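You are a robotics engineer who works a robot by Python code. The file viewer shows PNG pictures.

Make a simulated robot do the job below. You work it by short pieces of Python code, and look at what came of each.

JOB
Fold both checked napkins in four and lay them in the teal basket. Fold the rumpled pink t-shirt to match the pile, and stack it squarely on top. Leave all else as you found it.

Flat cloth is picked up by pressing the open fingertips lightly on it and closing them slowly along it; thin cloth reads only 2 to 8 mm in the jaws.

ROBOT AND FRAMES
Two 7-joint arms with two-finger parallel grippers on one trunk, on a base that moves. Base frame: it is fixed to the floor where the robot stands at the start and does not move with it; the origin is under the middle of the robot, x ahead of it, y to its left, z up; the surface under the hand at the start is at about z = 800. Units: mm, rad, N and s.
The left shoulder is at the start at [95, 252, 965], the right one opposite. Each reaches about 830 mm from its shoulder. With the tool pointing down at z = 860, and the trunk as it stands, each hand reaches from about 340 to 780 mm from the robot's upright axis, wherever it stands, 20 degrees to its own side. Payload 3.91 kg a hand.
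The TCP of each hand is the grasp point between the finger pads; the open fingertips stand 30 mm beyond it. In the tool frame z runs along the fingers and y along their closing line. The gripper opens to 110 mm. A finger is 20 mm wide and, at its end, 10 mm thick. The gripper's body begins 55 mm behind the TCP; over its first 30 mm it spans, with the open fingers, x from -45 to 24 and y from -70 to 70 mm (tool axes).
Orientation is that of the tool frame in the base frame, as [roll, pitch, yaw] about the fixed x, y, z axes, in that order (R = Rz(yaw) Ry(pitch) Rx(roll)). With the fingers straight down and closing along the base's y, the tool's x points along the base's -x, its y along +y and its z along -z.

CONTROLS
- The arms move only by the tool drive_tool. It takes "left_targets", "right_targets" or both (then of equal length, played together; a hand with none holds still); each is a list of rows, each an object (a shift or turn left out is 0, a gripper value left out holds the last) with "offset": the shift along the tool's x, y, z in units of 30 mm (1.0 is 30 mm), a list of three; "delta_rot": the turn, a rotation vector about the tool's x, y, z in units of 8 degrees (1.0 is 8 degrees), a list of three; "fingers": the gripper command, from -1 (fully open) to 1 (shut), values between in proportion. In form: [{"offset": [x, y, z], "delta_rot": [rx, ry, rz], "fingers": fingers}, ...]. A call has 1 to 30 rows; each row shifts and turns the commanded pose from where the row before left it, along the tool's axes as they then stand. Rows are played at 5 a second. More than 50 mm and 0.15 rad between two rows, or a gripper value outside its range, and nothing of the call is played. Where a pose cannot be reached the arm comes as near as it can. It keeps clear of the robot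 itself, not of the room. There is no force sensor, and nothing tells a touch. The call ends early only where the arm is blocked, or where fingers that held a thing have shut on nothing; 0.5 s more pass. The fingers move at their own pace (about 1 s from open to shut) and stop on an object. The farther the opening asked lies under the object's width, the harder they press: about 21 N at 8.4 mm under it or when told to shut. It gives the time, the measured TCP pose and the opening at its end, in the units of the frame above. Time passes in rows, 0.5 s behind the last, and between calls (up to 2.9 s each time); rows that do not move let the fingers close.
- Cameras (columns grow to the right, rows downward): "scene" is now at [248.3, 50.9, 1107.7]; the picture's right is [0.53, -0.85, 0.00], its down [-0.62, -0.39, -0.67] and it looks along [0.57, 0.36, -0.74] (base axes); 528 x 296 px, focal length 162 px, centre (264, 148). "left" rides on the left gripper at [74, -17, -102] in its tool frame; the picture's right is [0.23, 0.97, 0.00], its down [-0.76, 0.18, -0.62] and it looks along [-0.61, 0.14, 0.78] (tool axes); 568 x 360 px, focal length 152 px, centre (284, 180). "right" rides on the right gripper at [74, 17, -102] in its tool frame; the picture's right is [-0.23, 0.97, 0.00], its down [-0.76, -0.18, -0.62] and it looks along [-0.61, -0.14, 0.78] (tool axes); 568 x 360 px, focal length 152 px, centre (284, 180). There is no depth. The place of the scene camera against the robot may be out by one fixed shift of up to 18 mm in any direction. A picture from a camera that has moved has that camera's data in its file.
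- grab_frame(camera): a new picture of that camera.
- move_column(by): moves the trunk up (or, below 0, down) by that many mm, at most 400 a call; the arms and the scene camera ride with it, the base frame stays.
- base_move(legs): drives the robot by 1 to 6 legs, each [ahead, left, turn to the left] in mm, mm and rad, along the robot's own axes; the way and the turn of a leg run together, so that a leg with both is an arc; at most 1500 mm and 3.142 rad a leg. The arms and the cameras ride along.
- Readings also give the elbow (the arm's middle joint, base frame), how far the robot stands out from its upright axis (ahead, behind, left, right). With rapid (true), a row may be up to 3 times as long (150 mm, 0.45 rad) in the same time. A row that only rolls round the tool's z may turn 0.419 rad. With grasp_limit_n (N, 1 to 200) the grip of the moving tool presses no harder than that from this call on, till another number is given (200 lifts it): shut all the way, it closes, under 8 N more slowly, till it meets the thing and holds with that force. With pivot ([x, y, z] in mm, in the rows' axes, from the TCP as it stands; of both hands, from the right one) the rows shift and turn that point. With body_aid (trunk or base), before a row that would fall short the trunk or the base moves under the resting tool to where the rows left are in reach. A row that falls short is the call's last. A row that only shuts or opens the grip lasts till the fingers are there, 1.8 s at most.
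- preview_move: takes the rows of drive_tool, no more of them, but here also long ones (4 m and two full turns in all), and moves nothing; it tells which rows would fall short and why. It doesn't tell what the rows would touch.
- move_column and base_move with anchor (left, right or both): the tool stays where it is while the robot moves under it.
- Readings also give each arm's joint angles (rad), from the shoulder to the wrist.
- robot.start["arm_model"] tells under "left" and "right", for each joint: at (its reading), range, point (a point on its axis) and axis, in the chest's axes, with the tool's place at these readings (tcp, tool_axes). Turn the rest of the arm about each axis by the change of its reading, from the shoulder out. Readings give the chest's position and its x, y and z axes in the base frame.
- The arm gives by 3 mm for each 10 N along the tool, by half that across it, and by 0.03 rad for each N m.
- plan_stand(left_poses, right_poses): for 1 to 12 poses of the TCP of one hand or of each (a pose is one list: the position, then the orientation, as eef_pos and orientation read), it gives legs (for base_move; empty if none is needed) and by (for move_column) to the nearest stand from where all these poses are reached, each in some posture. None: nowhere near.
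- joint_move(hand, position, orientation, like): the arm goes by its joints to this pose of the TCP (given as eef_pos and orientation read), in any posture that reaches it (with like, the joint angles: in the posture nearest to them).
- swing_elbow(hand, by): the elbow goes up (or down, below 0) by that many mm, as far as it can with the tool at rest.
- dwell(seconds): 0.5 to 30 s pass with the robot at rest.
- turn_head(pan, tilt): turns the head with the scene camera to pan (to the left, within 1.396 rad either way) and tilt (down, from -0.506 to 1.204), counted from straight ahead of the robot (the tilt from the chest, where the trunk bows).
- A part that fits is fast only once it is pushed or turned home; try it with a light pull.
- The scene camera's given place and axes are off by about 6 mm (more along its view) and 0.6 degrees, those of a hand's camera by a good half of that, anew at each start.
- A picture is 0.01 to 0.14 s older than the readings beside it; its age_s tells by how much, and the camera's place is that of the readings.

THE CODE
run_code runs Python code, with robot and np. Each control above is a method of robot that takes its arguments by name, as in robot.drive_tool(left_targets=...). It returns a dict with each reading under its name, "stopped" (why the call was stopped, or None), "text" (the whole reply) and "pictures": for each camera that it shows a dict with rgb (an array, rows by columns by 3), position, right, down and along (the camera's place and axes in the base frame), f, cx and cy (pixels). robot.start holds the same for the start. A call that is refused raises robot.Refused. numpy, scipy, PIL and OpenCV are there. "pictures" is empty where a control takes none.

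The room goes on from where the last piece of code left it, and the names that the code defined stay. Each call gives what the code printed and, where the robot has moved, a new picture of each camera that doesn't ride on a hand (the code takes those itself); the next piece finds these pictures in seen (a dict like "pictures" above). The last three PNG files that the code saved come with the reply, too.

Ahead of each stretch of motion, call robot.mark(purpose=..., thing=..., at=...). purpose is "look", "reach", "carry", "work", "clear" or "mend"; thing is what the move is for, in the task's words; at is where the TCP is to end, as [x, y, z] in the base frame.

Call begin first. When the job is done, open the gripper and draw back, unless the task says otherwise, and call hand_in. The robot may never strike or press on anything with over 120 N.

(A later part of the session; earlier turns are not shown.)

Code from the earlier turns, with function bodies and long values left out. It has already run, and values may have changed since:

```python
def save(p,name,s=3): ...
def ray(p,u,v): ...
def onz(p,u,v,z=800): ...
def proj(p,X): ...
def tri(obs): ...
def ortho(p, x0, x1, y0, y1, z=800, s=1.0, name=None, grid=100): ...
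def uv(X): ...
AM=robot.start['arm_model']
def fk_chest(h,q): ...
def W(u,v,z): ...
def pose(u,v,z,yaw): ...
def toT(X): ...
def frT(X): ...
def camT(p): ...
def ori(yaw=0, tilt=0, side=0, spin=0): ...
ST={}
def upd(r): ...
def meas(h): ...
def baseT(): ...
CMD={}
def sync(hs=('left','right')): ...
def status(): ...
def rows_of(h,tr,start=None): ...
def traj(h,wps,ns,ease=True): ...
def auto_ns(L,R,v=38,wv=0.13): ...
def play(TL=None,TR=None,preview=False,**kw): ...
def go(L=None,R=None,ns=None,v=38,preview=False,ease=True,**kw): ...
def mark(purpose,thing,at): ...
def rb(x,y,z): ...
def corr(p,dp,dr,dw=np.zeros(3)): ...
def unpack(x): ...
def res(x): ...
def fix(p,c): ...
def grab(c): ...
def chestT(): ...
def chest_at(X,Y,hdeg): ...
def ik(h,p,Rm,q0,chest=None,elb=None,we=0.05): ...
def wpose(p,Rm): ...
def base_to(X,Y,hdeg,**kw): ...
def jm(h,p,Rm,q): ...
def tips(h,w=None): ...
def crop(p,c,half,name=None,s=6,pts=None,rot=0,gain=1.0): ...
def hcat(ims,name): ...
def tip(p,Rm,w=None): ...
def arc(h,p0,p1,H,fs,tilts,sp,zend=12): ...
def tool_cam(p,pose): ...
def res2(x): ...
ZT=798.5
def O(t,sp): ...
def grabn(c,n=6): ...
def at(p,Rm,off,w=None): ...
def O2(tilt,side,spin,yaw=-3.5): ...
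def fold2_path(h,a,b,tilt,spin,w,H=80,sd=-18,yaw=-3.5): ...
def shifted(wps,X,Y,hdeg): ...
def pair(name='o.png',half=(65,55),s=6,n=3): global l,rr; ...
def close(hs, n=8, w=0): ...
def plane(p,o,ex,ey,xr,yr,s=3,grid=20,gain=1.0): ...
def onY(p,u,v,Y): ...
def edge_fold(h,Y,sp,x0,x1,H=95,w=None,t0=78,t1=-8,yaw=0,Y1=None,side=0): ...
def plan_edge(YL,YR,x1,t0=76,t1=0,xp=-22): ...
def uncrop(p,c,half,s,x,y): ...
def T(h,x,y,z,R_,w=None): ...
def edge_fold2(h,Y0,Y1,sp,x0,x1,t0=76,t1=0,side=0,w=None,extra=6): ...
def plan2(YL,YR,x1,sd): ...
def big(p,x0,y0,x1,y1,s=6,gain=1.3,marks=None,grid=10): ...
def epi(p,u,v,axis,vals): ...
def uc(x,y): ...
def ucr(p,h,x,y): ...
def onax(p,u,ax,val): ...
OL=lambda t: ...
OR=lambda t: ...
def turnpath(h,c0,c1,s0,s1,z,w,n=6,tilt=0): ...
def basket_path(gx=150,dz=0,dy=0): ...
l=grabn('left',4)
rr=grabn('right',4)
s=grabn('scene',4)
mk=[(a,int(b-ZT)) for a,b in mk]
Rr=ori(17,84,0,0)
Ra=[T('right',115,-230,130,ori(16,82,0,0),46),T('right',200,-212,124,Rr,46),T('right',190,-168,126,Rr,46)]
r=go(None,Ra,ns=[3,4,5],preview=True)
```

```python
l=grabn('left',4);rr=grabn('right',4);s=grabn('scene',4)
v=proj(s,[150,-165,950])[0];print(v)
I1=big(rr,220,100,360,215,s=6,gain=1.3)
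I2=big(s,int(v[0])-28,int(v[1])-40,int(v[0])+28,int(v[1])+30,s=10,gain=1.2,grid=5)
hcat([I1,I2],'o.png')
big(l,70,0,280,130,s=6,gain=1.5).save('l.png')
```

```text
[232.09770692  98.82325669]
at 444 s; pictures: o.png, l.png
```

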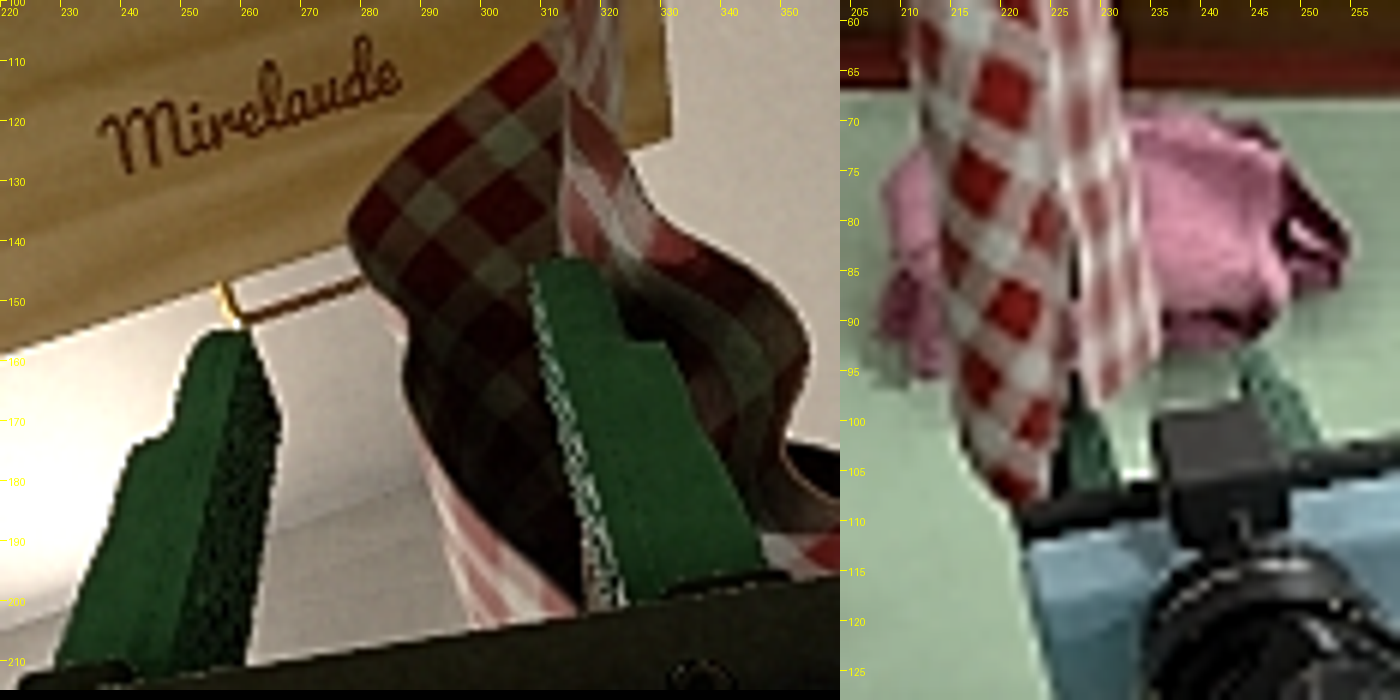

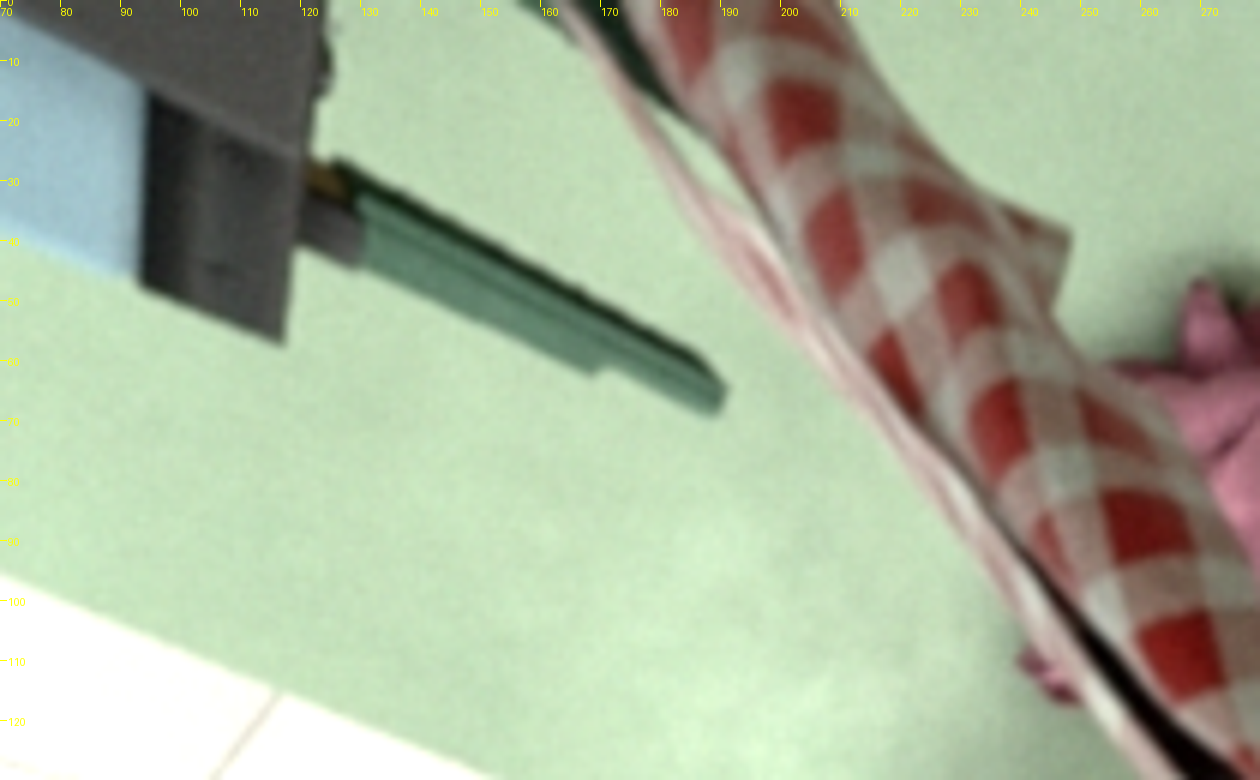

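```python
Rr=ori(9,84,0,0)
Ra=[T('right',190,-152,128,Rr,46)]
r=go(None,Ra,ns=[4],preview=True)
if 'every row' in r['text']:
    go(None,Ra,ns=[4]);status()
l=grabn('left',4);rr=grabn('right',4);s=grabn('scene',4)
v=proj(s,[150,-155,950])[0];print(v)
I1=big(rr,220,100,360,215,s=6,gain=1.3)
I2=big(s,int(v[0])-28,int(v[1])-40,int(v[0])+28,int(v[1])+30,s=10,gain=1.2,grid=5)
hcat([I1,I2],'o.png')
big(l,70,0,280,130,s=6,gain=1.5).save('l.png')
```

```text
PREVIEW every row is in reach
left tcp [ 175.6 -167.8 1210.7] cmd-meas [ 1.6 -0.3 -0.5] dang 0.004 w 1.3 elb [ -81.   33. 1249.] q [ 2.46  0.2  -1.42  1.27  1.15 -1.82  0.11]
right tcp [ 159.6 -156.9  932.9] cmd-meas [ 0.9  0.2 -0.9] dang 0.003 w 45.4 elb [-209. -415.  851.] q [ 1.02 -0.22 -0.82  1.5  -0.8  -0.92  0.92]
base [-453. -261.] -0.1 out [660.0, 300.0, 360.0, 320.0] chest [-403. -258. 1128.] t 445.7
[228.71615236  98.78750948]
at 447 s; pictures: scene, o.png, l.png
```

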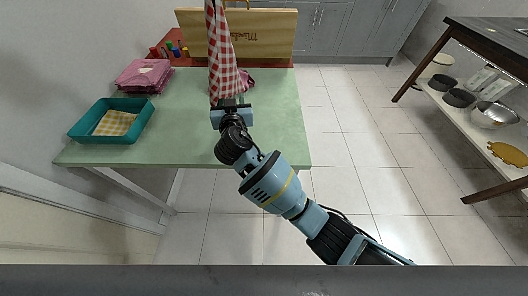

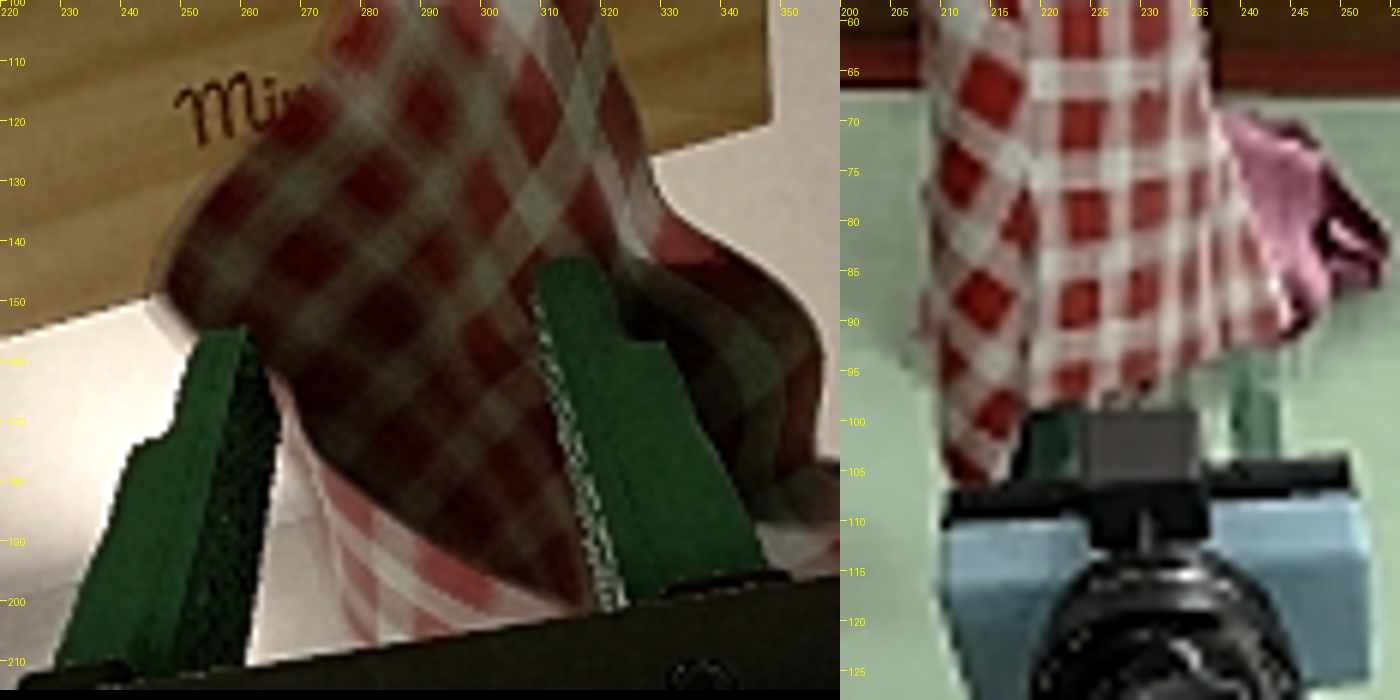

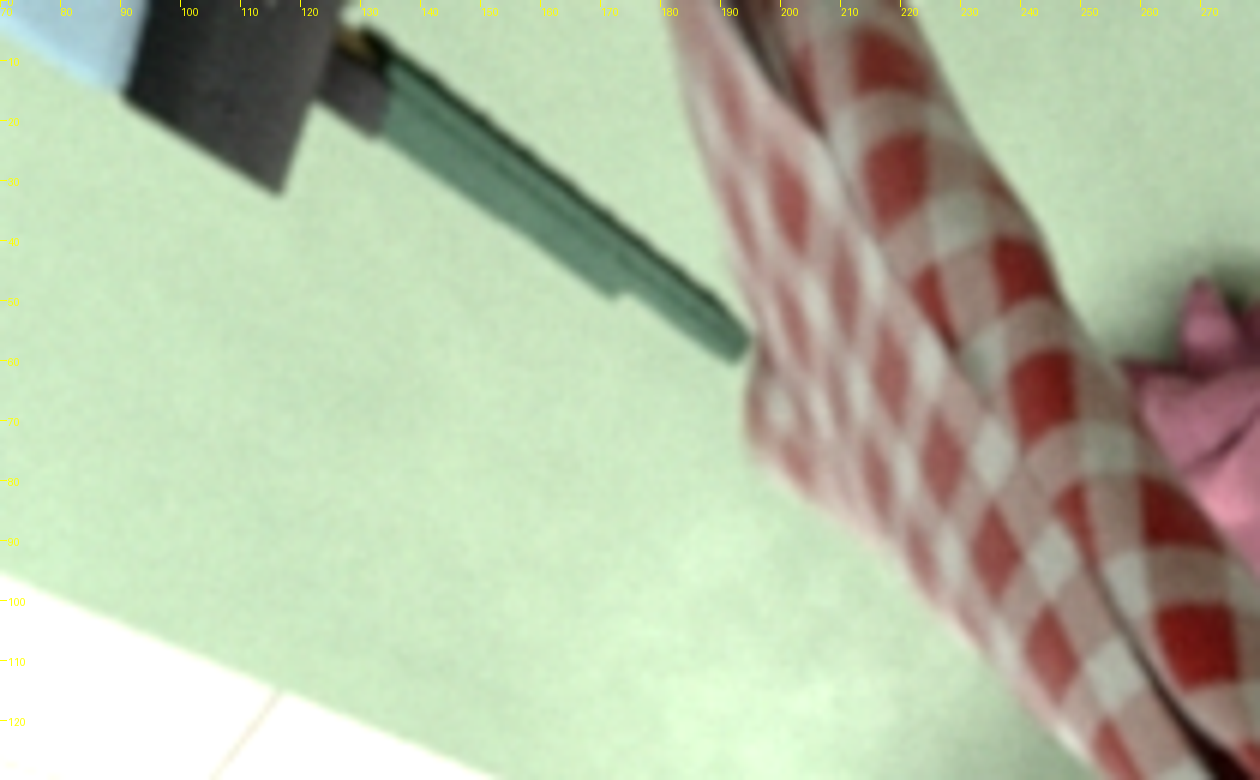

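```python
def tri_curve(p,uvs,q,curve):
    cv=np.array(curve,float);tt=np.linspace(0,len(cv)-1,200);cs=np.stack([np.interp(tt,np.arange(len(cv)),cv[:,i]) for i in range(2)],1)
    out=[]
    for u,v in uvs:
        best=None
        for a in cs:
            X,e=tri([(p,u,v),(q,*a)]);c=np.abs(np.array([proj(p,X)[0]-[u,v],proj(q,X)[0]-a])).sum()
            if best is None or c<best[0]:best=(c,X,a)
        out.append(best[1]);print((u,v),(best[1]-[0,0,ZT]).round(1),best[2].round(1),round(best[0],2))
    return out
tri_curve(rr,[(316,201),(303,195),(290,188),(272,176),(265,161),(247,149)],s,[(217,99.7),(224,98.5),(230,97),(236,94),(244,92)])
print((tips('right')-[0,0,ZT]).round())
print(AM['left']['range'],AM['right']['range'])
```

```text
(316, 201) [ 142.7 -139.6  157.1] [222.8  98.7] 0.13
(303, 195) [ 150.8 -148.2  153.9] [226.3  97.9] 0.02
(290, 188) [ 160.7 -157.4  149.9] [230.1  97. ] 0.1
(272, 176) [ 182.2 -171.7  144.7] [235.8  94.1] 0.06
(265, 161) [ 199.8 -175.5  134.3] [238.1  93.5] 0.11
(247, 149) [ 222.6 -192.7  123.6] [244.  92.] 0.91
[[ 194. -174.  141.]
 [ 195. -184.  141.]
 [ 192. -175.  121.]
 [ 193. -185.  121.]
 [ 187. -130.  141.]
 [ 185. -120.  141.]
 [ 185. -130.  121.]
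 [ 183. -120.  121.]]
[[-1.15192, 2.96706], [-0.40143, 2.56563], [-2.56563, 2.56563], [0.03491, 2.51327], [-2.86234, 2.86234], [-2.00713, 2.00713], [-3.00197, 3.00197]] [[-1.15192, 2.96706], [-0.40143, 2.56563], [-2.56563, 2.56563], [0.03491, 2.51327], [-2.86234, 2.86234], [-2.00713, 2.00713], [-3.00197, 3.00197]]
at 447 s; pictures: none, as the robot has not moved
```

```python
Ra=[T('right',180,-156,152,ori(9,96,0,0),46),T('right',174,-163,172,ori(9,104,0,0),40),T('right',172,-200,174,ori(6,104,0,0),22)]
r=go(None,Ra,ns=[3,3,4],preview=True)
def look3(c,lbox=(70,0,280,130)):
    global l,rr,s
    l=grabn('left',3);rr=grabn('right',3);s=grabn('scene',3)
    v=proj(s,c)[0]
    I1=big(rr,220,100,360,215,s=6,gain=1.3)
    I2=big(s,int(v[0])-28,int(v[1])-40,int(v[0])+28,int(v[1])+30,s=10,gain=1.2,grid=5)
    hcat([I1,I2],'o.png')
    big(l,*lbox,s=6,gain=1.5).save('l.png')
if 'every row' in r['text']:
    go(None,Ra,ns=[3,3,4]);status();look3([150,-190,960])
```

```text
PREVIEW every row is in reach
left tcp [ 175.6 -167.8 1210.7] cmd-meas [ 1.6 -0.3 -0.5] dang 0.004 w 1.3 elb [ -81.   33. 1249.] q [ 2.46  0.2  -1.42  1.27  1.15 -1.82  0.11]
right tcp [ 141.8 -203.3  967.9] cmd-meas [ 1.2  0.2 -0.3] dang 0.004 w 22.4 elb [-223. -455.  831.] q [ 0.95 -0.1  -0.85  1.6  -1.23 -0.81  1.25]
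base [-453. -261.] -0.1 out [660.0, 300.0, 360.0, 310.0] chest [-403. -258. 1128.] t 448.8
at 450 s; pictures: scene, o.png, l.png
```

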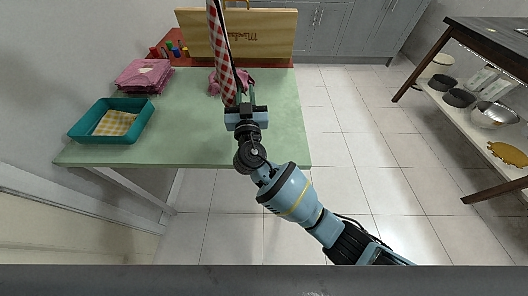

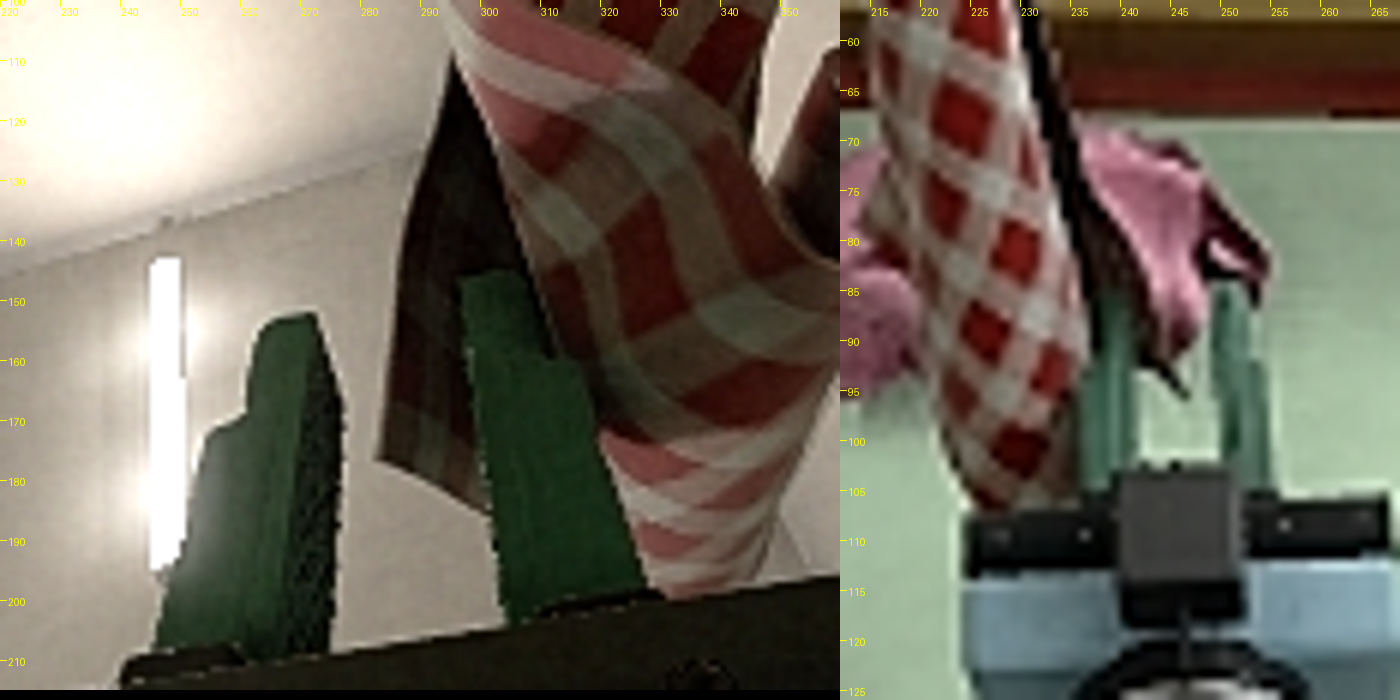

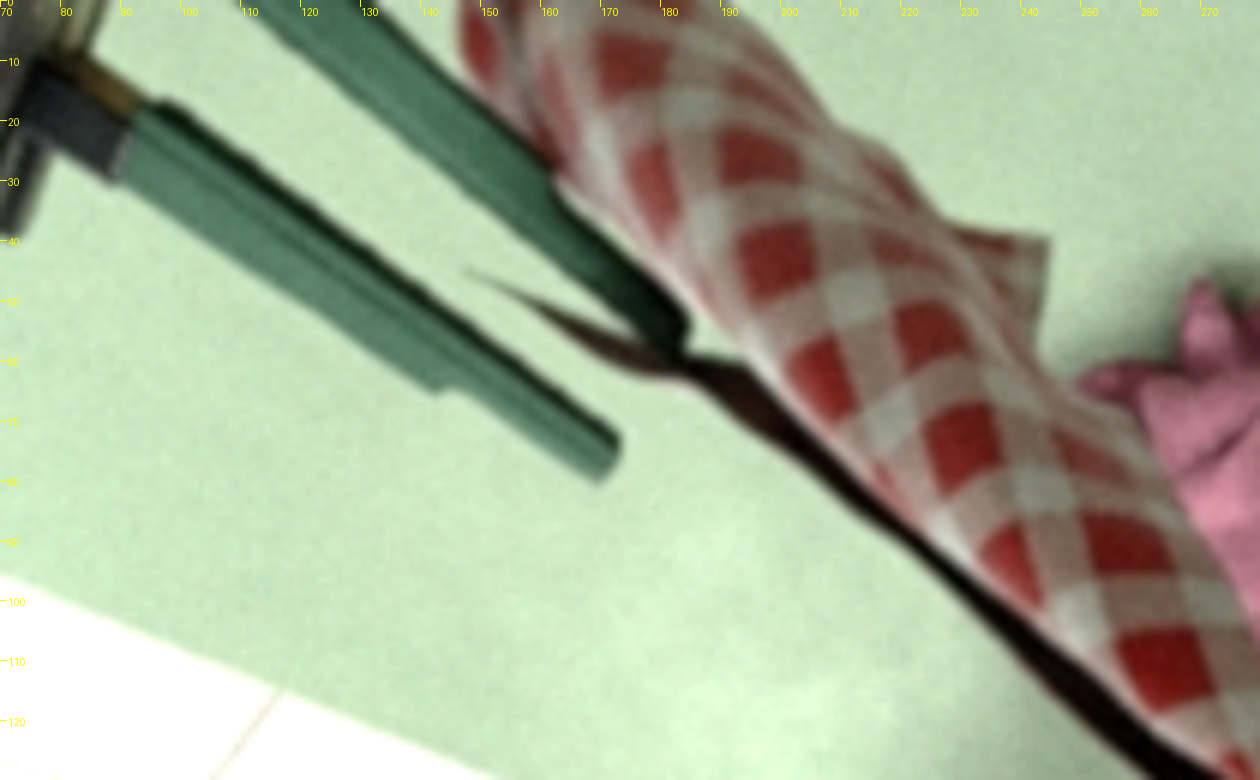

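```python
X,e=tri([(rr,283,176.5),(s,246.5,95.7),(l,147,44.5)]);p,Rm=meas('right');print((X-[0,0,ZT]).round(1),e,'tool',(Rm.T@(X-p)).round(1))
X2,e=tri([(rr,283,176.5),(s,246.5,95.7)]);print((Rm.T@(X2-p)).round(1))
t=Rm.T@(X2-p)
# corner wanted at tool (-10, ., 12)
d=Rm@np.array([t[0]+9,0,t[2]-12]);print(d)
c=CMD['right'][0]+d
go(None,[(c,None,12),(c+[0,0,.2],None,0),(c+[0,0,.4],None,0)],ns=[3,3,3],ease=False);status();look3([150,-190,960])
```

```text
[ 138.9 -206.1  168.3] [array([0.9, 0.2]), array([-1.3,  0.8]), array([-0. ,  4.6])] tool [ 0.3 -2.5 -3.3]
[-0.7 -5.  -1.4]
[-10.94899245  -1.15163313 -11.20532866]
left tcp [ 175.6 -167.6 1210.7] cmd-meas [ 1.7 -0.4 -0.5] dang 0.004 w 1.3 elb [ -81.   33. 1249.] q [ 2.46  0.2  -1.42  1.27  1.15 -1.82  0.11]
right tcp [ 131.3 -204.6  957.7] cmd-meas [ 0.8  0.4 -0.9] dang 0.004 w 1.8 elb [-232. -459.  826.] q [ 0.92 -0.08 -0.86  1.62 -1.26 -0.81  1.28]
base [-453. -261.] -0.1 out [660.0, 300.0, 360.0, 310.0] chest [-403. -258. 1128.] t 452.5
at 453 s; pictures: scene, o.png, l.png
```

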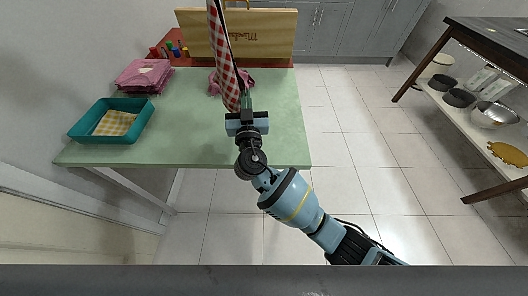

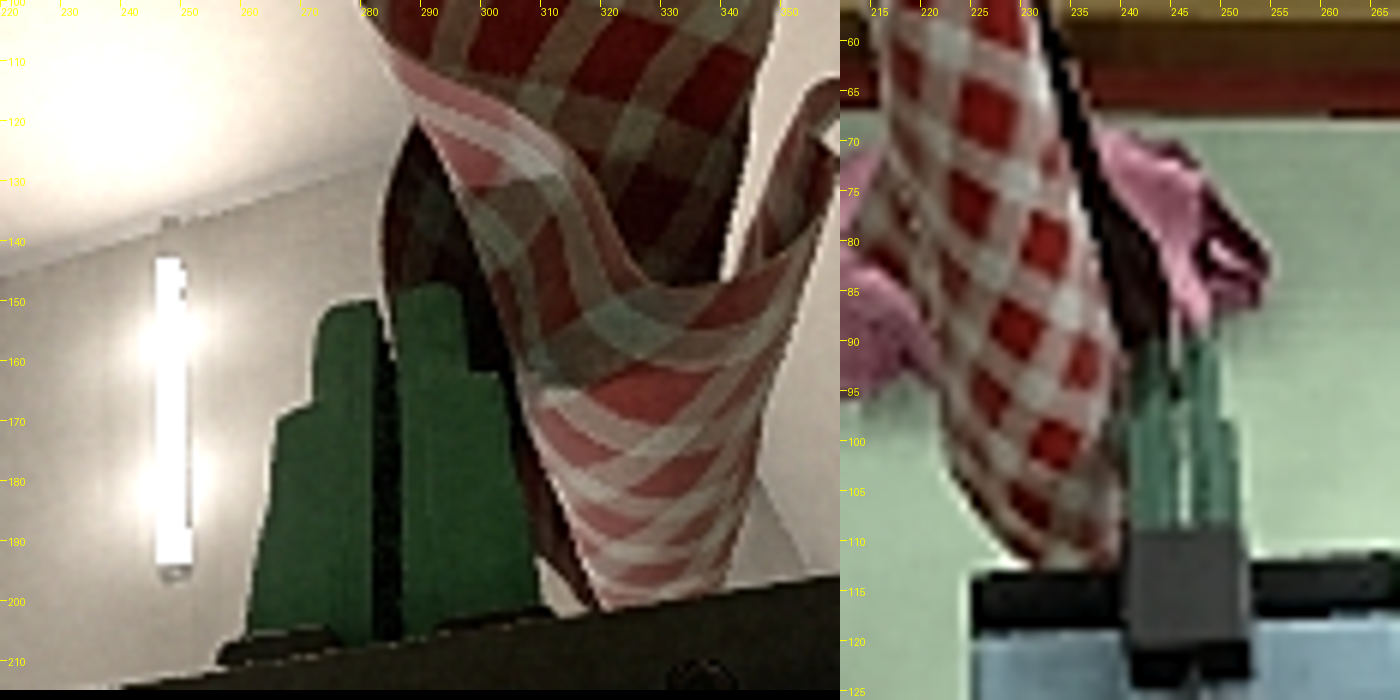

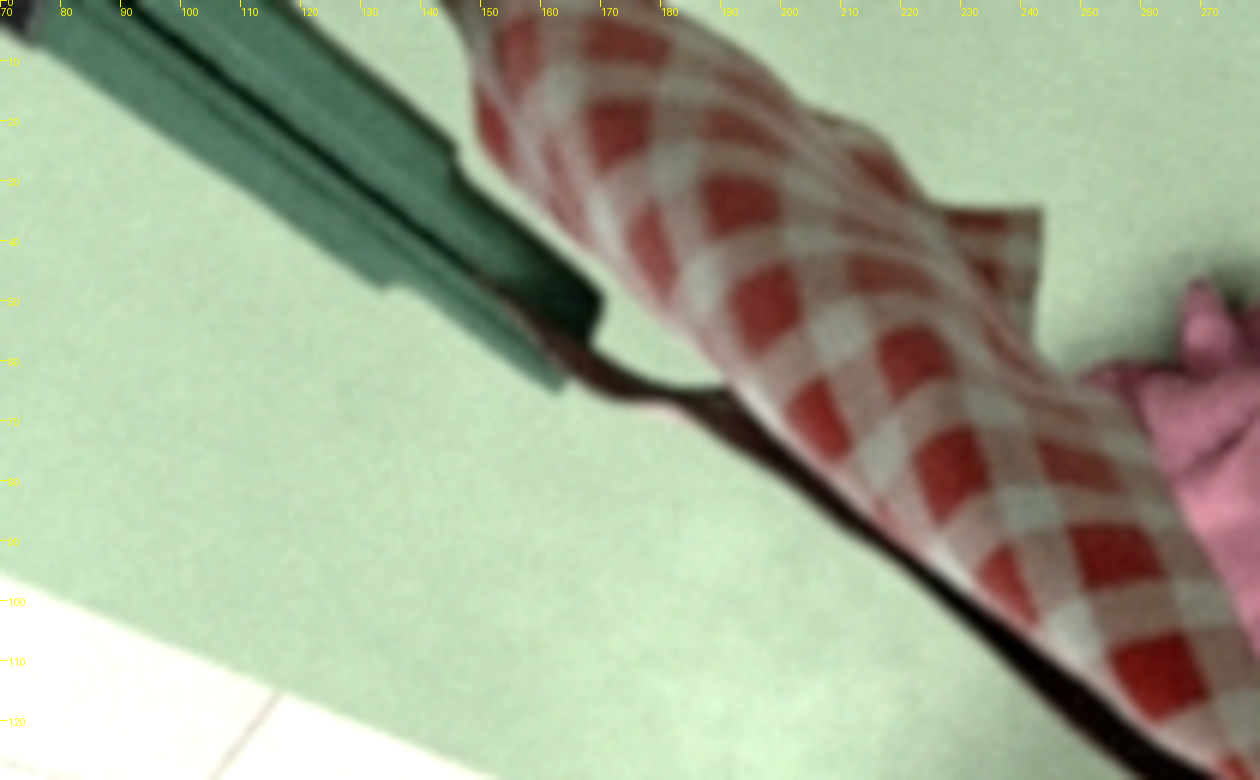

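```python
pl=CMD['left'][0]+30*CMD['left'][1][:,2];pr=CMD['right'][0]+30*CMD['right'][1][:,2];print(pl,pr,np.linalg.norm(pl-pr))
def around(mid,ang,D=226):
    v=np.array([0,np.sin(np.radians(ang)),np.cos(np.radians(ang))])*D/2
    return np.array(mid)+v,np.array(mid)-v
La=[];Ra=[]
for mid,ang,Rl,Rr in [((200,-200,287),35,ori(30,36,-12,-90),ori(4,82,0,-28)),((230,-218,285),65,ori(12,33,-8,-90),ori(2,56,0,-60)),((262,-230,280),90,ori(0,30,-4,-90),ori(0,32,0,-86))]:
    a,b=around(mid,ang);La.append(T('left',*a,Rl,0));Ra.append(T('right',*b,Rr,0))
r=go(La,Ra,ns=[6,6,6],preview=True)
tl=traj('left',La,[6,6,6]);tr_=traj('right',Ra,[6,6,6])
print([round(float(np.linalg.norm((a[0]+30*a[1][:,2])-(b[0]+30*b[1][:,2])))) for a,b in zip(tl,tr_)])
```

```text
[ 195.  -160.  1187.4] [ 161.05100755 -201.15163313  964.09467134] 229.58933077074826
PREVIEW every row is in reach
[227, 225, 222, 221, 222, 223, 222, 221, 221, 222, 223, 225, 223, 221, 221, 223, 224, 226]
at 453 s; pictures: scene
```

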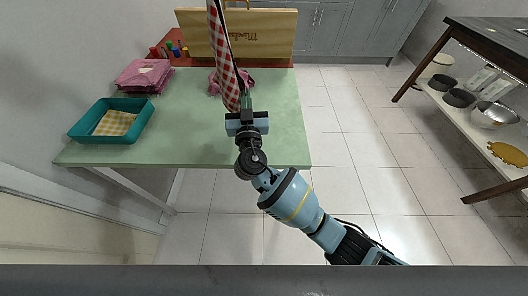

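```python
mark('work','red checked napkin',Ra[-1][0])
go(La,Ra,ns=[6,6,6]);status()
l=grabn('left',3);rr=grabn('right',3);s=grabn('scene',3)
hcat([plane(s,[262,-230,ZT],[0,-1,0],[0,0,1],(-170,170),(-20,340),s=2.2,grid=40),crop(l,[262,-200,950],(110,100),s=4,gain=1.5)],'o.png');save(rr,'r.png',2)
```

```text
left tcp [ 245.4 -119.3 1104.4] cmd-meas [ 1.6  4.4 -1.1] dang 0.019 w 1.3 elb [ -72.   91. 1177.] q [ 2.24  0.38 -1.38  1.18  1.31 -1.44 -0.81]
right tcp [ 243.5 -338.9 1106.5] cmd-meas [ 2.6 -4.1 -0.2] dang 0.020 w 2.5 elb [ -68. -419. 1059.] q [ 1.79 -0.26 -0.14  1.11 -0.08 -1.88  1.75]
base [-453. -261.] -0.1 out [720.0, 300.0, 420.0, 320.0] chest [-403. -258. 1127.] t 456.7
at 458 s; pictures: scene, o.png, r.png
```

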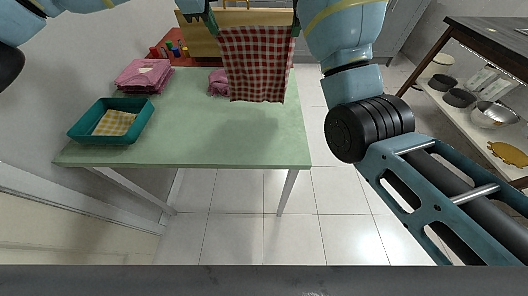

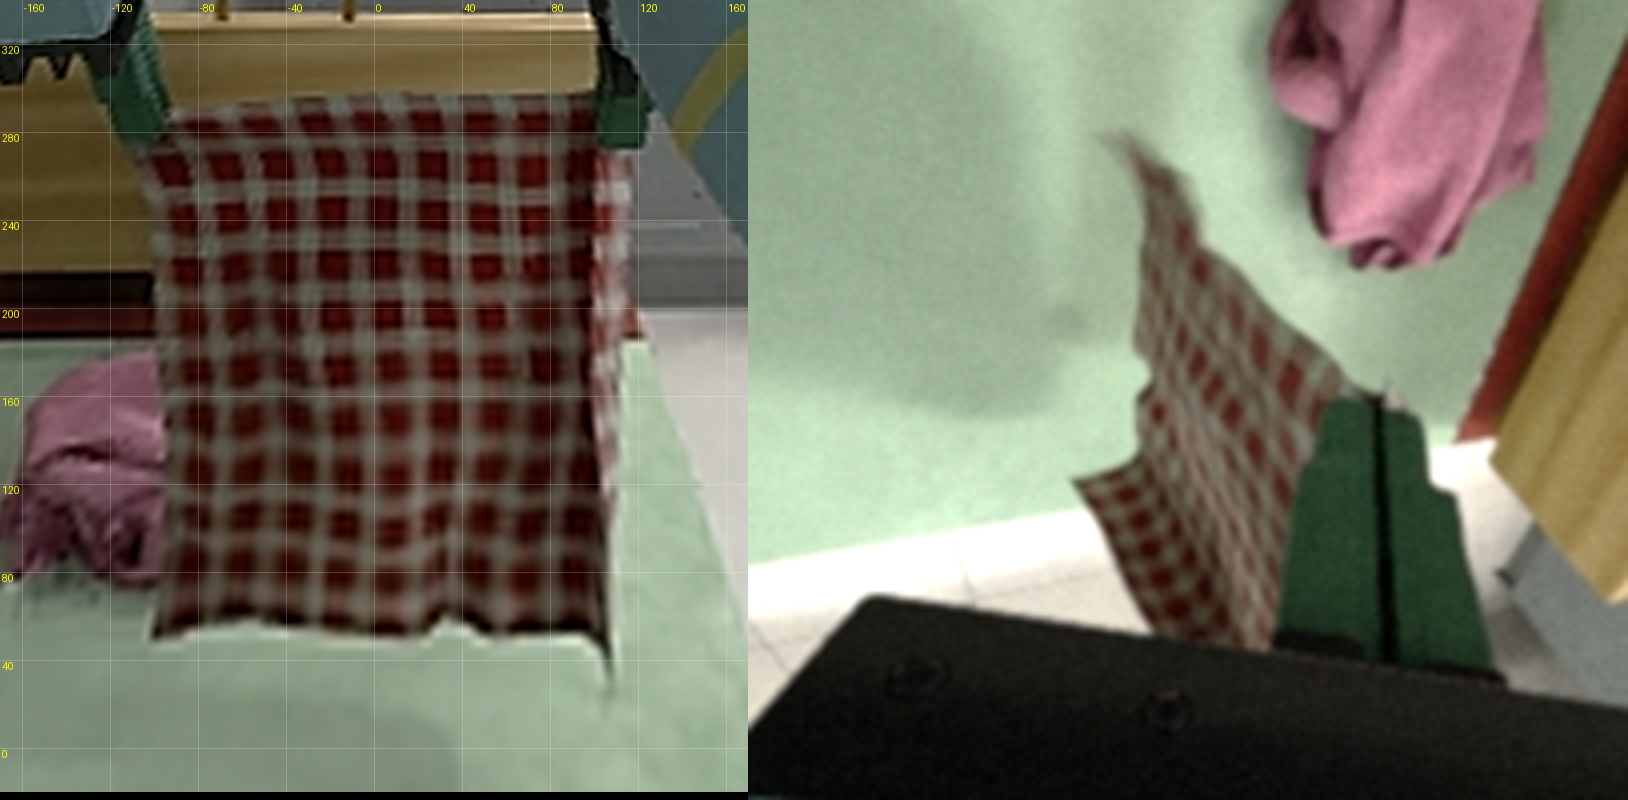

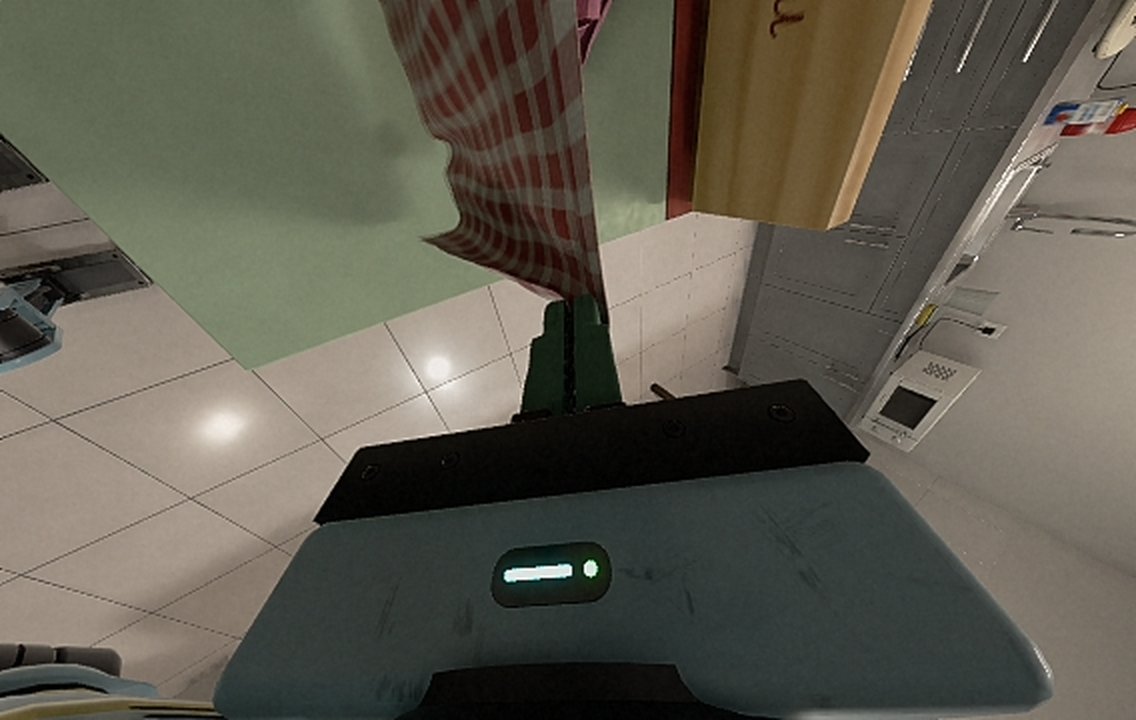

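```python
La=[T('left',270,-124,272,ori(0,28,-25,-90),0)];Ra=[T('right',270,-336,270,ori(0,28,24,-88),0)]
r=go(La,Ra,ns=[4],preview=True)
if 'every row' in r['text']:
    go(La,Ra,ns=[4]);status()
l=grabn('left',3);rr=grabn('right',3);s=grabn('scene',3)
hcat([plane(s,[270,-230,ZT],[0,-1,0],[0,0,1],(-170,170),(-20,340),s=2.2,grid=40),crop(l,[262,-200,950],(110,100),s=4,gain=1.5)],'o.png');save(rr,'r.png',2)
```

```text
PREVIEW every row is in reach
left tcp [ 256.4 -112.  1094.5] cmd-meas [ 0.8  0.7 -1.1] dang 0.006 w 1.3 elb [ -75.  115. 1141.] q [ 2.1   0.45 -1.2   1.1   1.52 -1.29 -1.05]
right tcp [ 254.6 -346.9 1096. ] cmd-meas [ 2.6 -1.3 -0.9] dang 0.015 w 1.8 elb [ -64. -442. 1054.] q [ 1.78 -0.21  0.08  1.07  0.24 -1.83  1.69]
base [-453. -261.] -0.1 out [740.0, 300.0, 450.0, 320.0] chest [-403. -258. 1128.] t 459.9
at 461 s; pictures: scene, o.png, r.png
```

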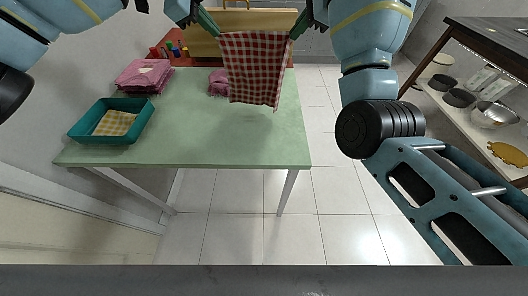

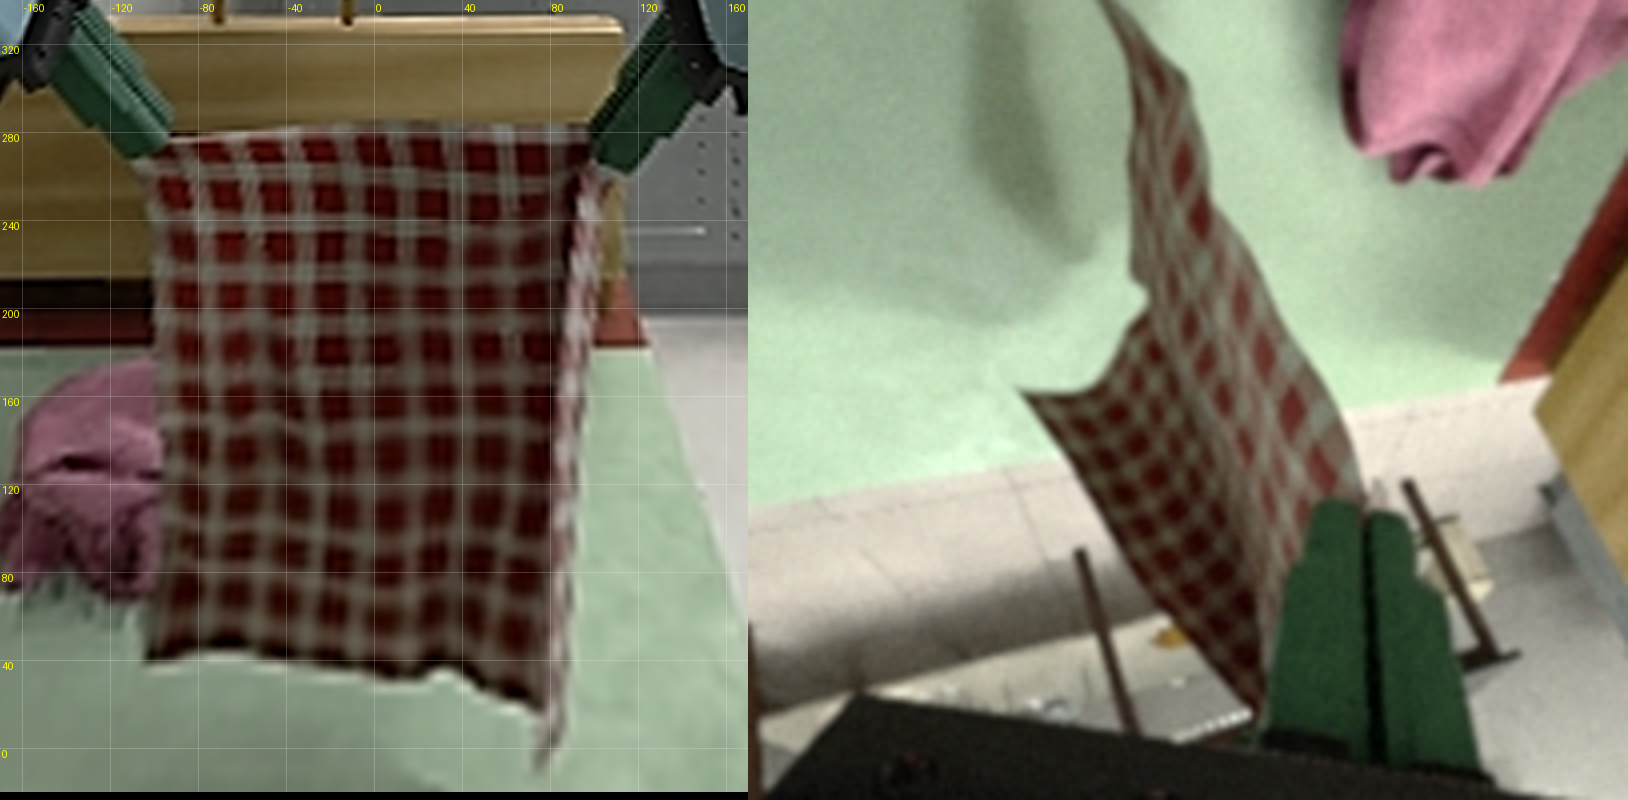

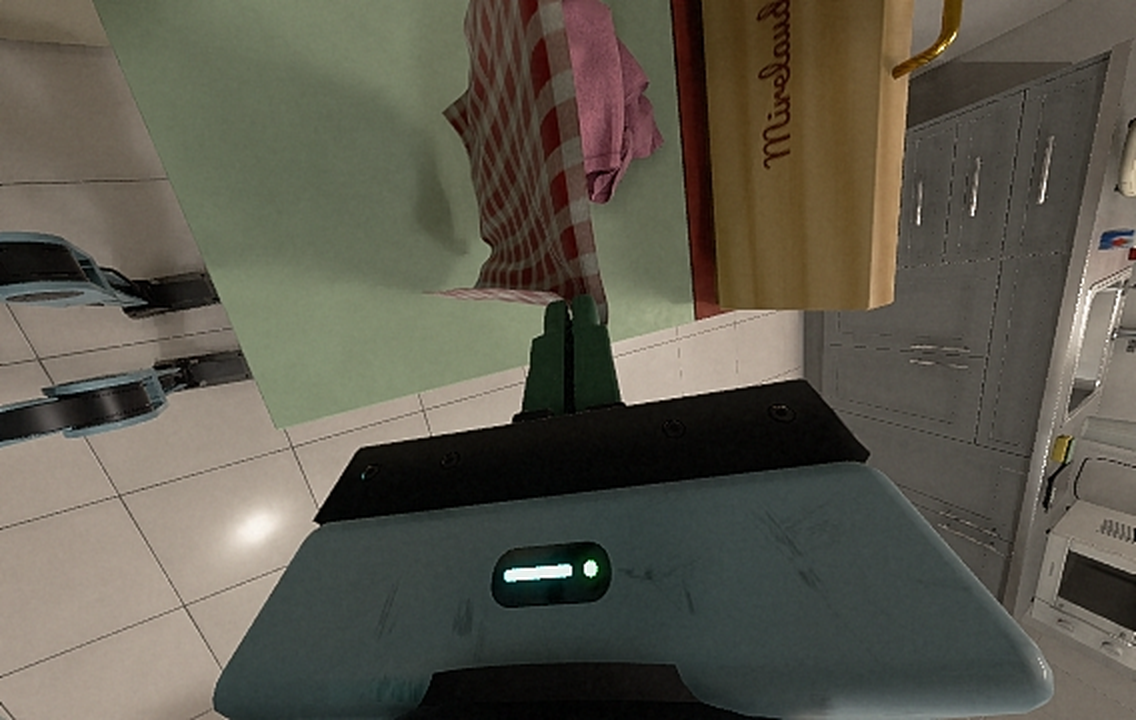

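```python
def two(x,z,t,yc=-243,D=213,sl=-4,sr=-2,spr=-88,w=0,dzr=0):
    return T('left',x,yc+D/2,z,ori(0,t,sl,-90),w),T('right',x,yc-D/2,z-2+dzr,ori(0,t,sr,spr),w)
W_=[two(130,275,28),two(0,255,30),two(-12,175,25),two(50,118,15),two(130,66,6),two(200,28,4)]
La=[a for a,b in W_];Ra=[b for a,b in W_]
ns=[5,5,3,3,4,4]
r=go(La,Ra,ns=ns,preview=True)
q=np.array(ST['right_joint angles'])
for w_ in Ra:
    q,e,el=ik('right',w_[0],w_[1],q);print(w_[0].round(),round(e,1),el.round(),q.round(2))
```

```text
PREVIEW right hand would fall short: row 9, 10 (row 9: joint 6, 7 at its end (1 is at the shoulder); short by 10.0 mm and 0.0 rad; another posture of the arm reaches the last pose; with body_aid the robot looks for a place from which the rows are in reach)
[ 116. -348. 1100.] 0.0 [ -61. -588. 1104.] [ 1.97  0.31 -0.98  1.69  1.   -2.    2.63]
[ -15. -348. 1080.] 19.5 [ -75. -635. 1120.] [ 2.03  0.47 -1.09  2.18  1.26 -2.    2.99]
[ -25. -348. 1001.] 18.2 [ -85. -637. 1046.] [ 1.78  0.47 -1.1   2.24  1.11 -2.    2.99]
[  42. -348.  946.] 0.0 [ -84. -623. 1028.] [ 1.74  0.43 -1.15  1.93  1.09 -1.9   2.85]
[ 127. -348.  895.] 0.0 [ -73. -585. 1025.] [ 1.74  0.31 -1.18  1.44  1.11 -1.77  2.54]
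[ 198. -348.  857.] 0.0 [ -62. -527. 1035.] [ 1.78  0.14 -1.21  0.94  1.08 -1.62  2.27]
at 462 s; pictures: scene
```

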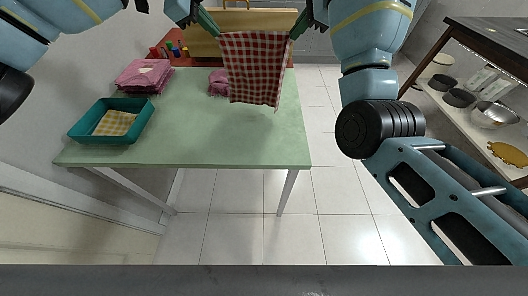

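```python
W_=[two(130,275,36,spr=-84),two(2,258,50,spr=-78,sr=3),two(-4,180,42,spr=-78,sr=3),two(55,116,22,spr=-82),two(130,66,8),two(200,28,4)]
La=[a for a,b in W_];Ra=[b for a,b in W_]
r=go(La,Ra,ns=ns,preview=True)
if 'every row' in r['text']:
    mark('work','red checked napkin',Ra[-1][0])
    go(La[:4],Ra[:4],ns=ns[:4]);status()
    l=grabn('left',3);rr=grabn('right',3);s=grabn('scene',3)
    hcat([crop(s,[20,-243,830],(70,60),s=6),crop(l,[20,-200,830],(110,100),s=4,gain=1.5)],'o.png');save(rr,'r.png',2)
```

```text
PREVIEW every row is in reach
left tcp [  42.3 -135.2  942.7] cmd-meas [ 1.5  0.8 -1.6] dang 0.011 w 1.3 elb [-107.  177. 1106.] q [ 2.02  0.67 -1.52  2.09  1.18 -1.47 -0.17]
right tcp [  41.2 -348.2  944.5] cmd-meas [ 2.5 -0.2 -1.8] dang 0.004 w 1.8 elb [ -85. -634. 1040.] q [ 1.78  0.47 -1.24  2.01  1.02 -1.83  2.81]
base [-453. -261.] -0.1 out [530.0, 300.0, 500.0, 440.0] chest [-404. -258. 1128.] t 465.6
at 466 s; pictures: scene, o.png, r.png
```

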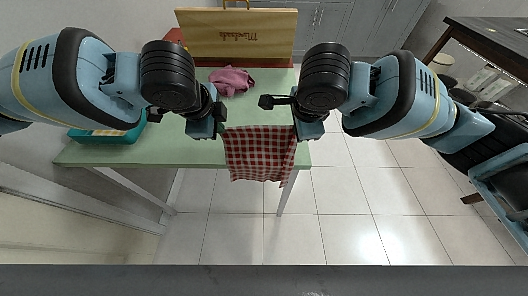

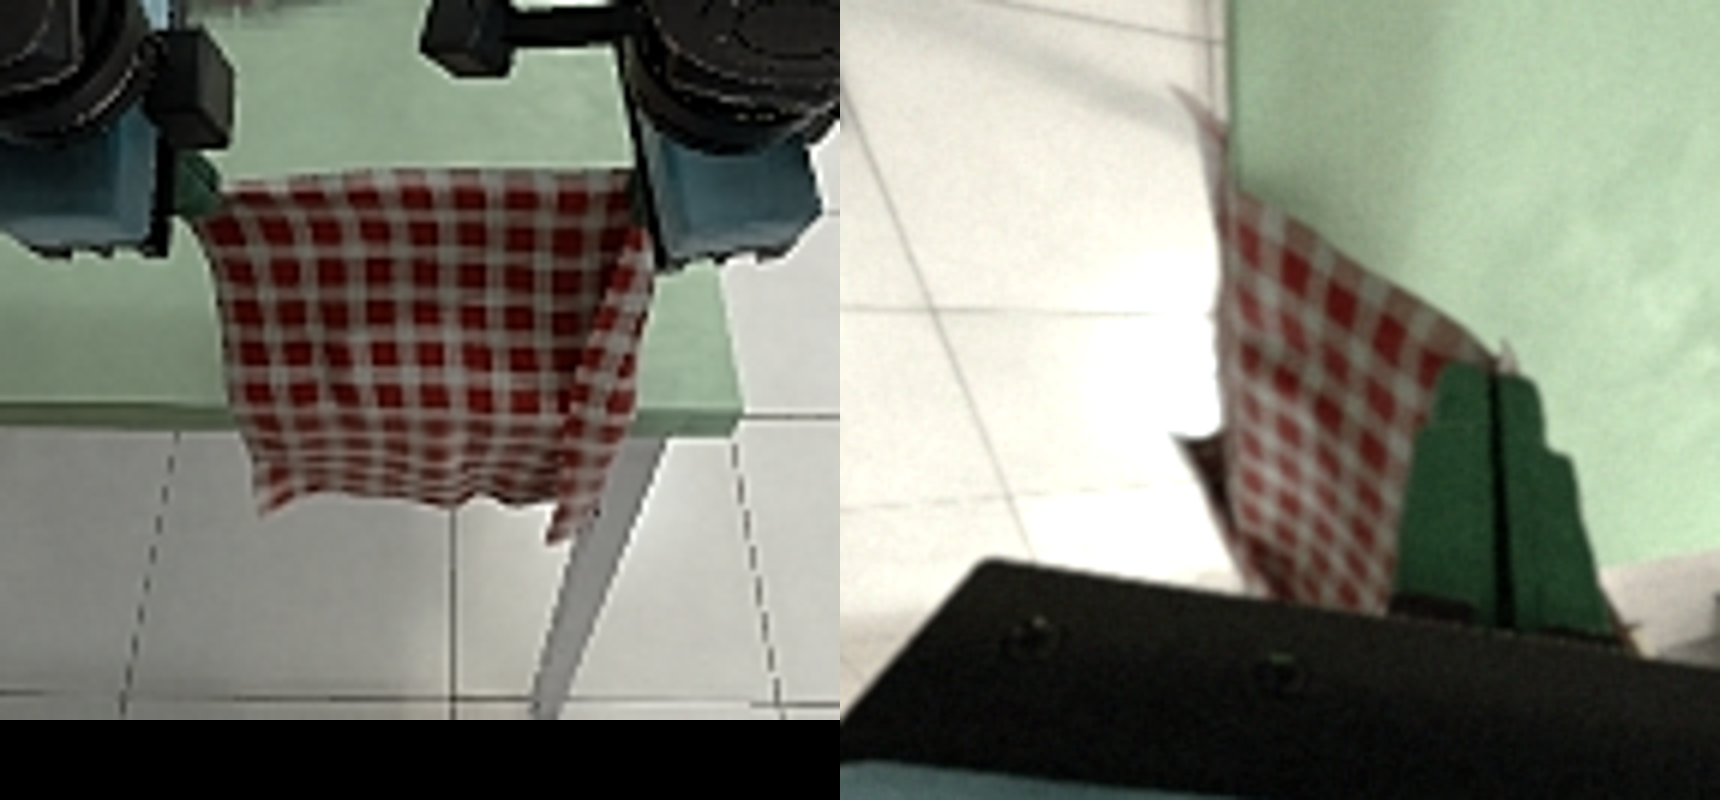

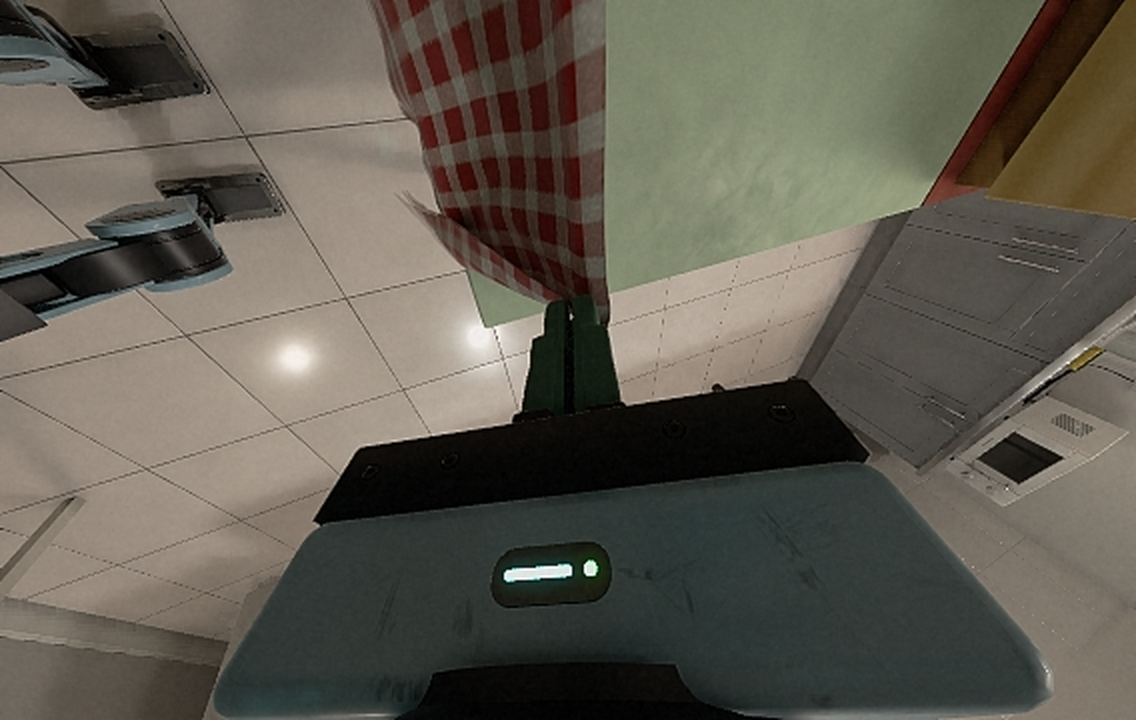

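```python
W_=[two(18,75,20,spr=-72,sr=-10,D=214),two(14,34,14,spr=-66,sr=-16,D=214)]
La=[a for a,b in W_];Ra=[b for a,b in W_]
r=go(La,Ra,ns=[3,3],preview=True)
def look2(c):
    global l,rr,s
    l=grabn('left',3);rr=grabn('right',3);s=grabn('scene',3)
    hcat([crop(s,c,(70,60),s=6),crop(l,c,(110,100),s=4,gain=1.5)],'o.png');save(rr,'r.png',2)
if 'every row' in r['text']:
    go(La,Ra,ns=[3,3]);status();look2([10,-243,760])
```

```text
PREVIEW every row is in reach
left tcp [   5.7 -133.2  861.2] cmd-meas [ 1.1 -0.7 -0.8] dang 0.007 w 1.3 elb [-114.  180. 1065.] q [ 1.88  0.68 -1.59  2.1   1.14 -1.41 -0.14]
right tcp [   5.1 -341.6  862.7] cmd-meas [ 1.9 -0.1 -1.8] dang 0.006 w 1.8 elb [ -72. -596. 1040.] q [ 1.82  0.35 -1.54  1.92  1.09 -1.87  2.71]
base [-453. -261.] -0.1 out [500.0, 300.0, 500.0, 390.0] chest [-403. -258. 1128.] t 468.9
at 470 s; pictures: scene, o.png, r.png
```

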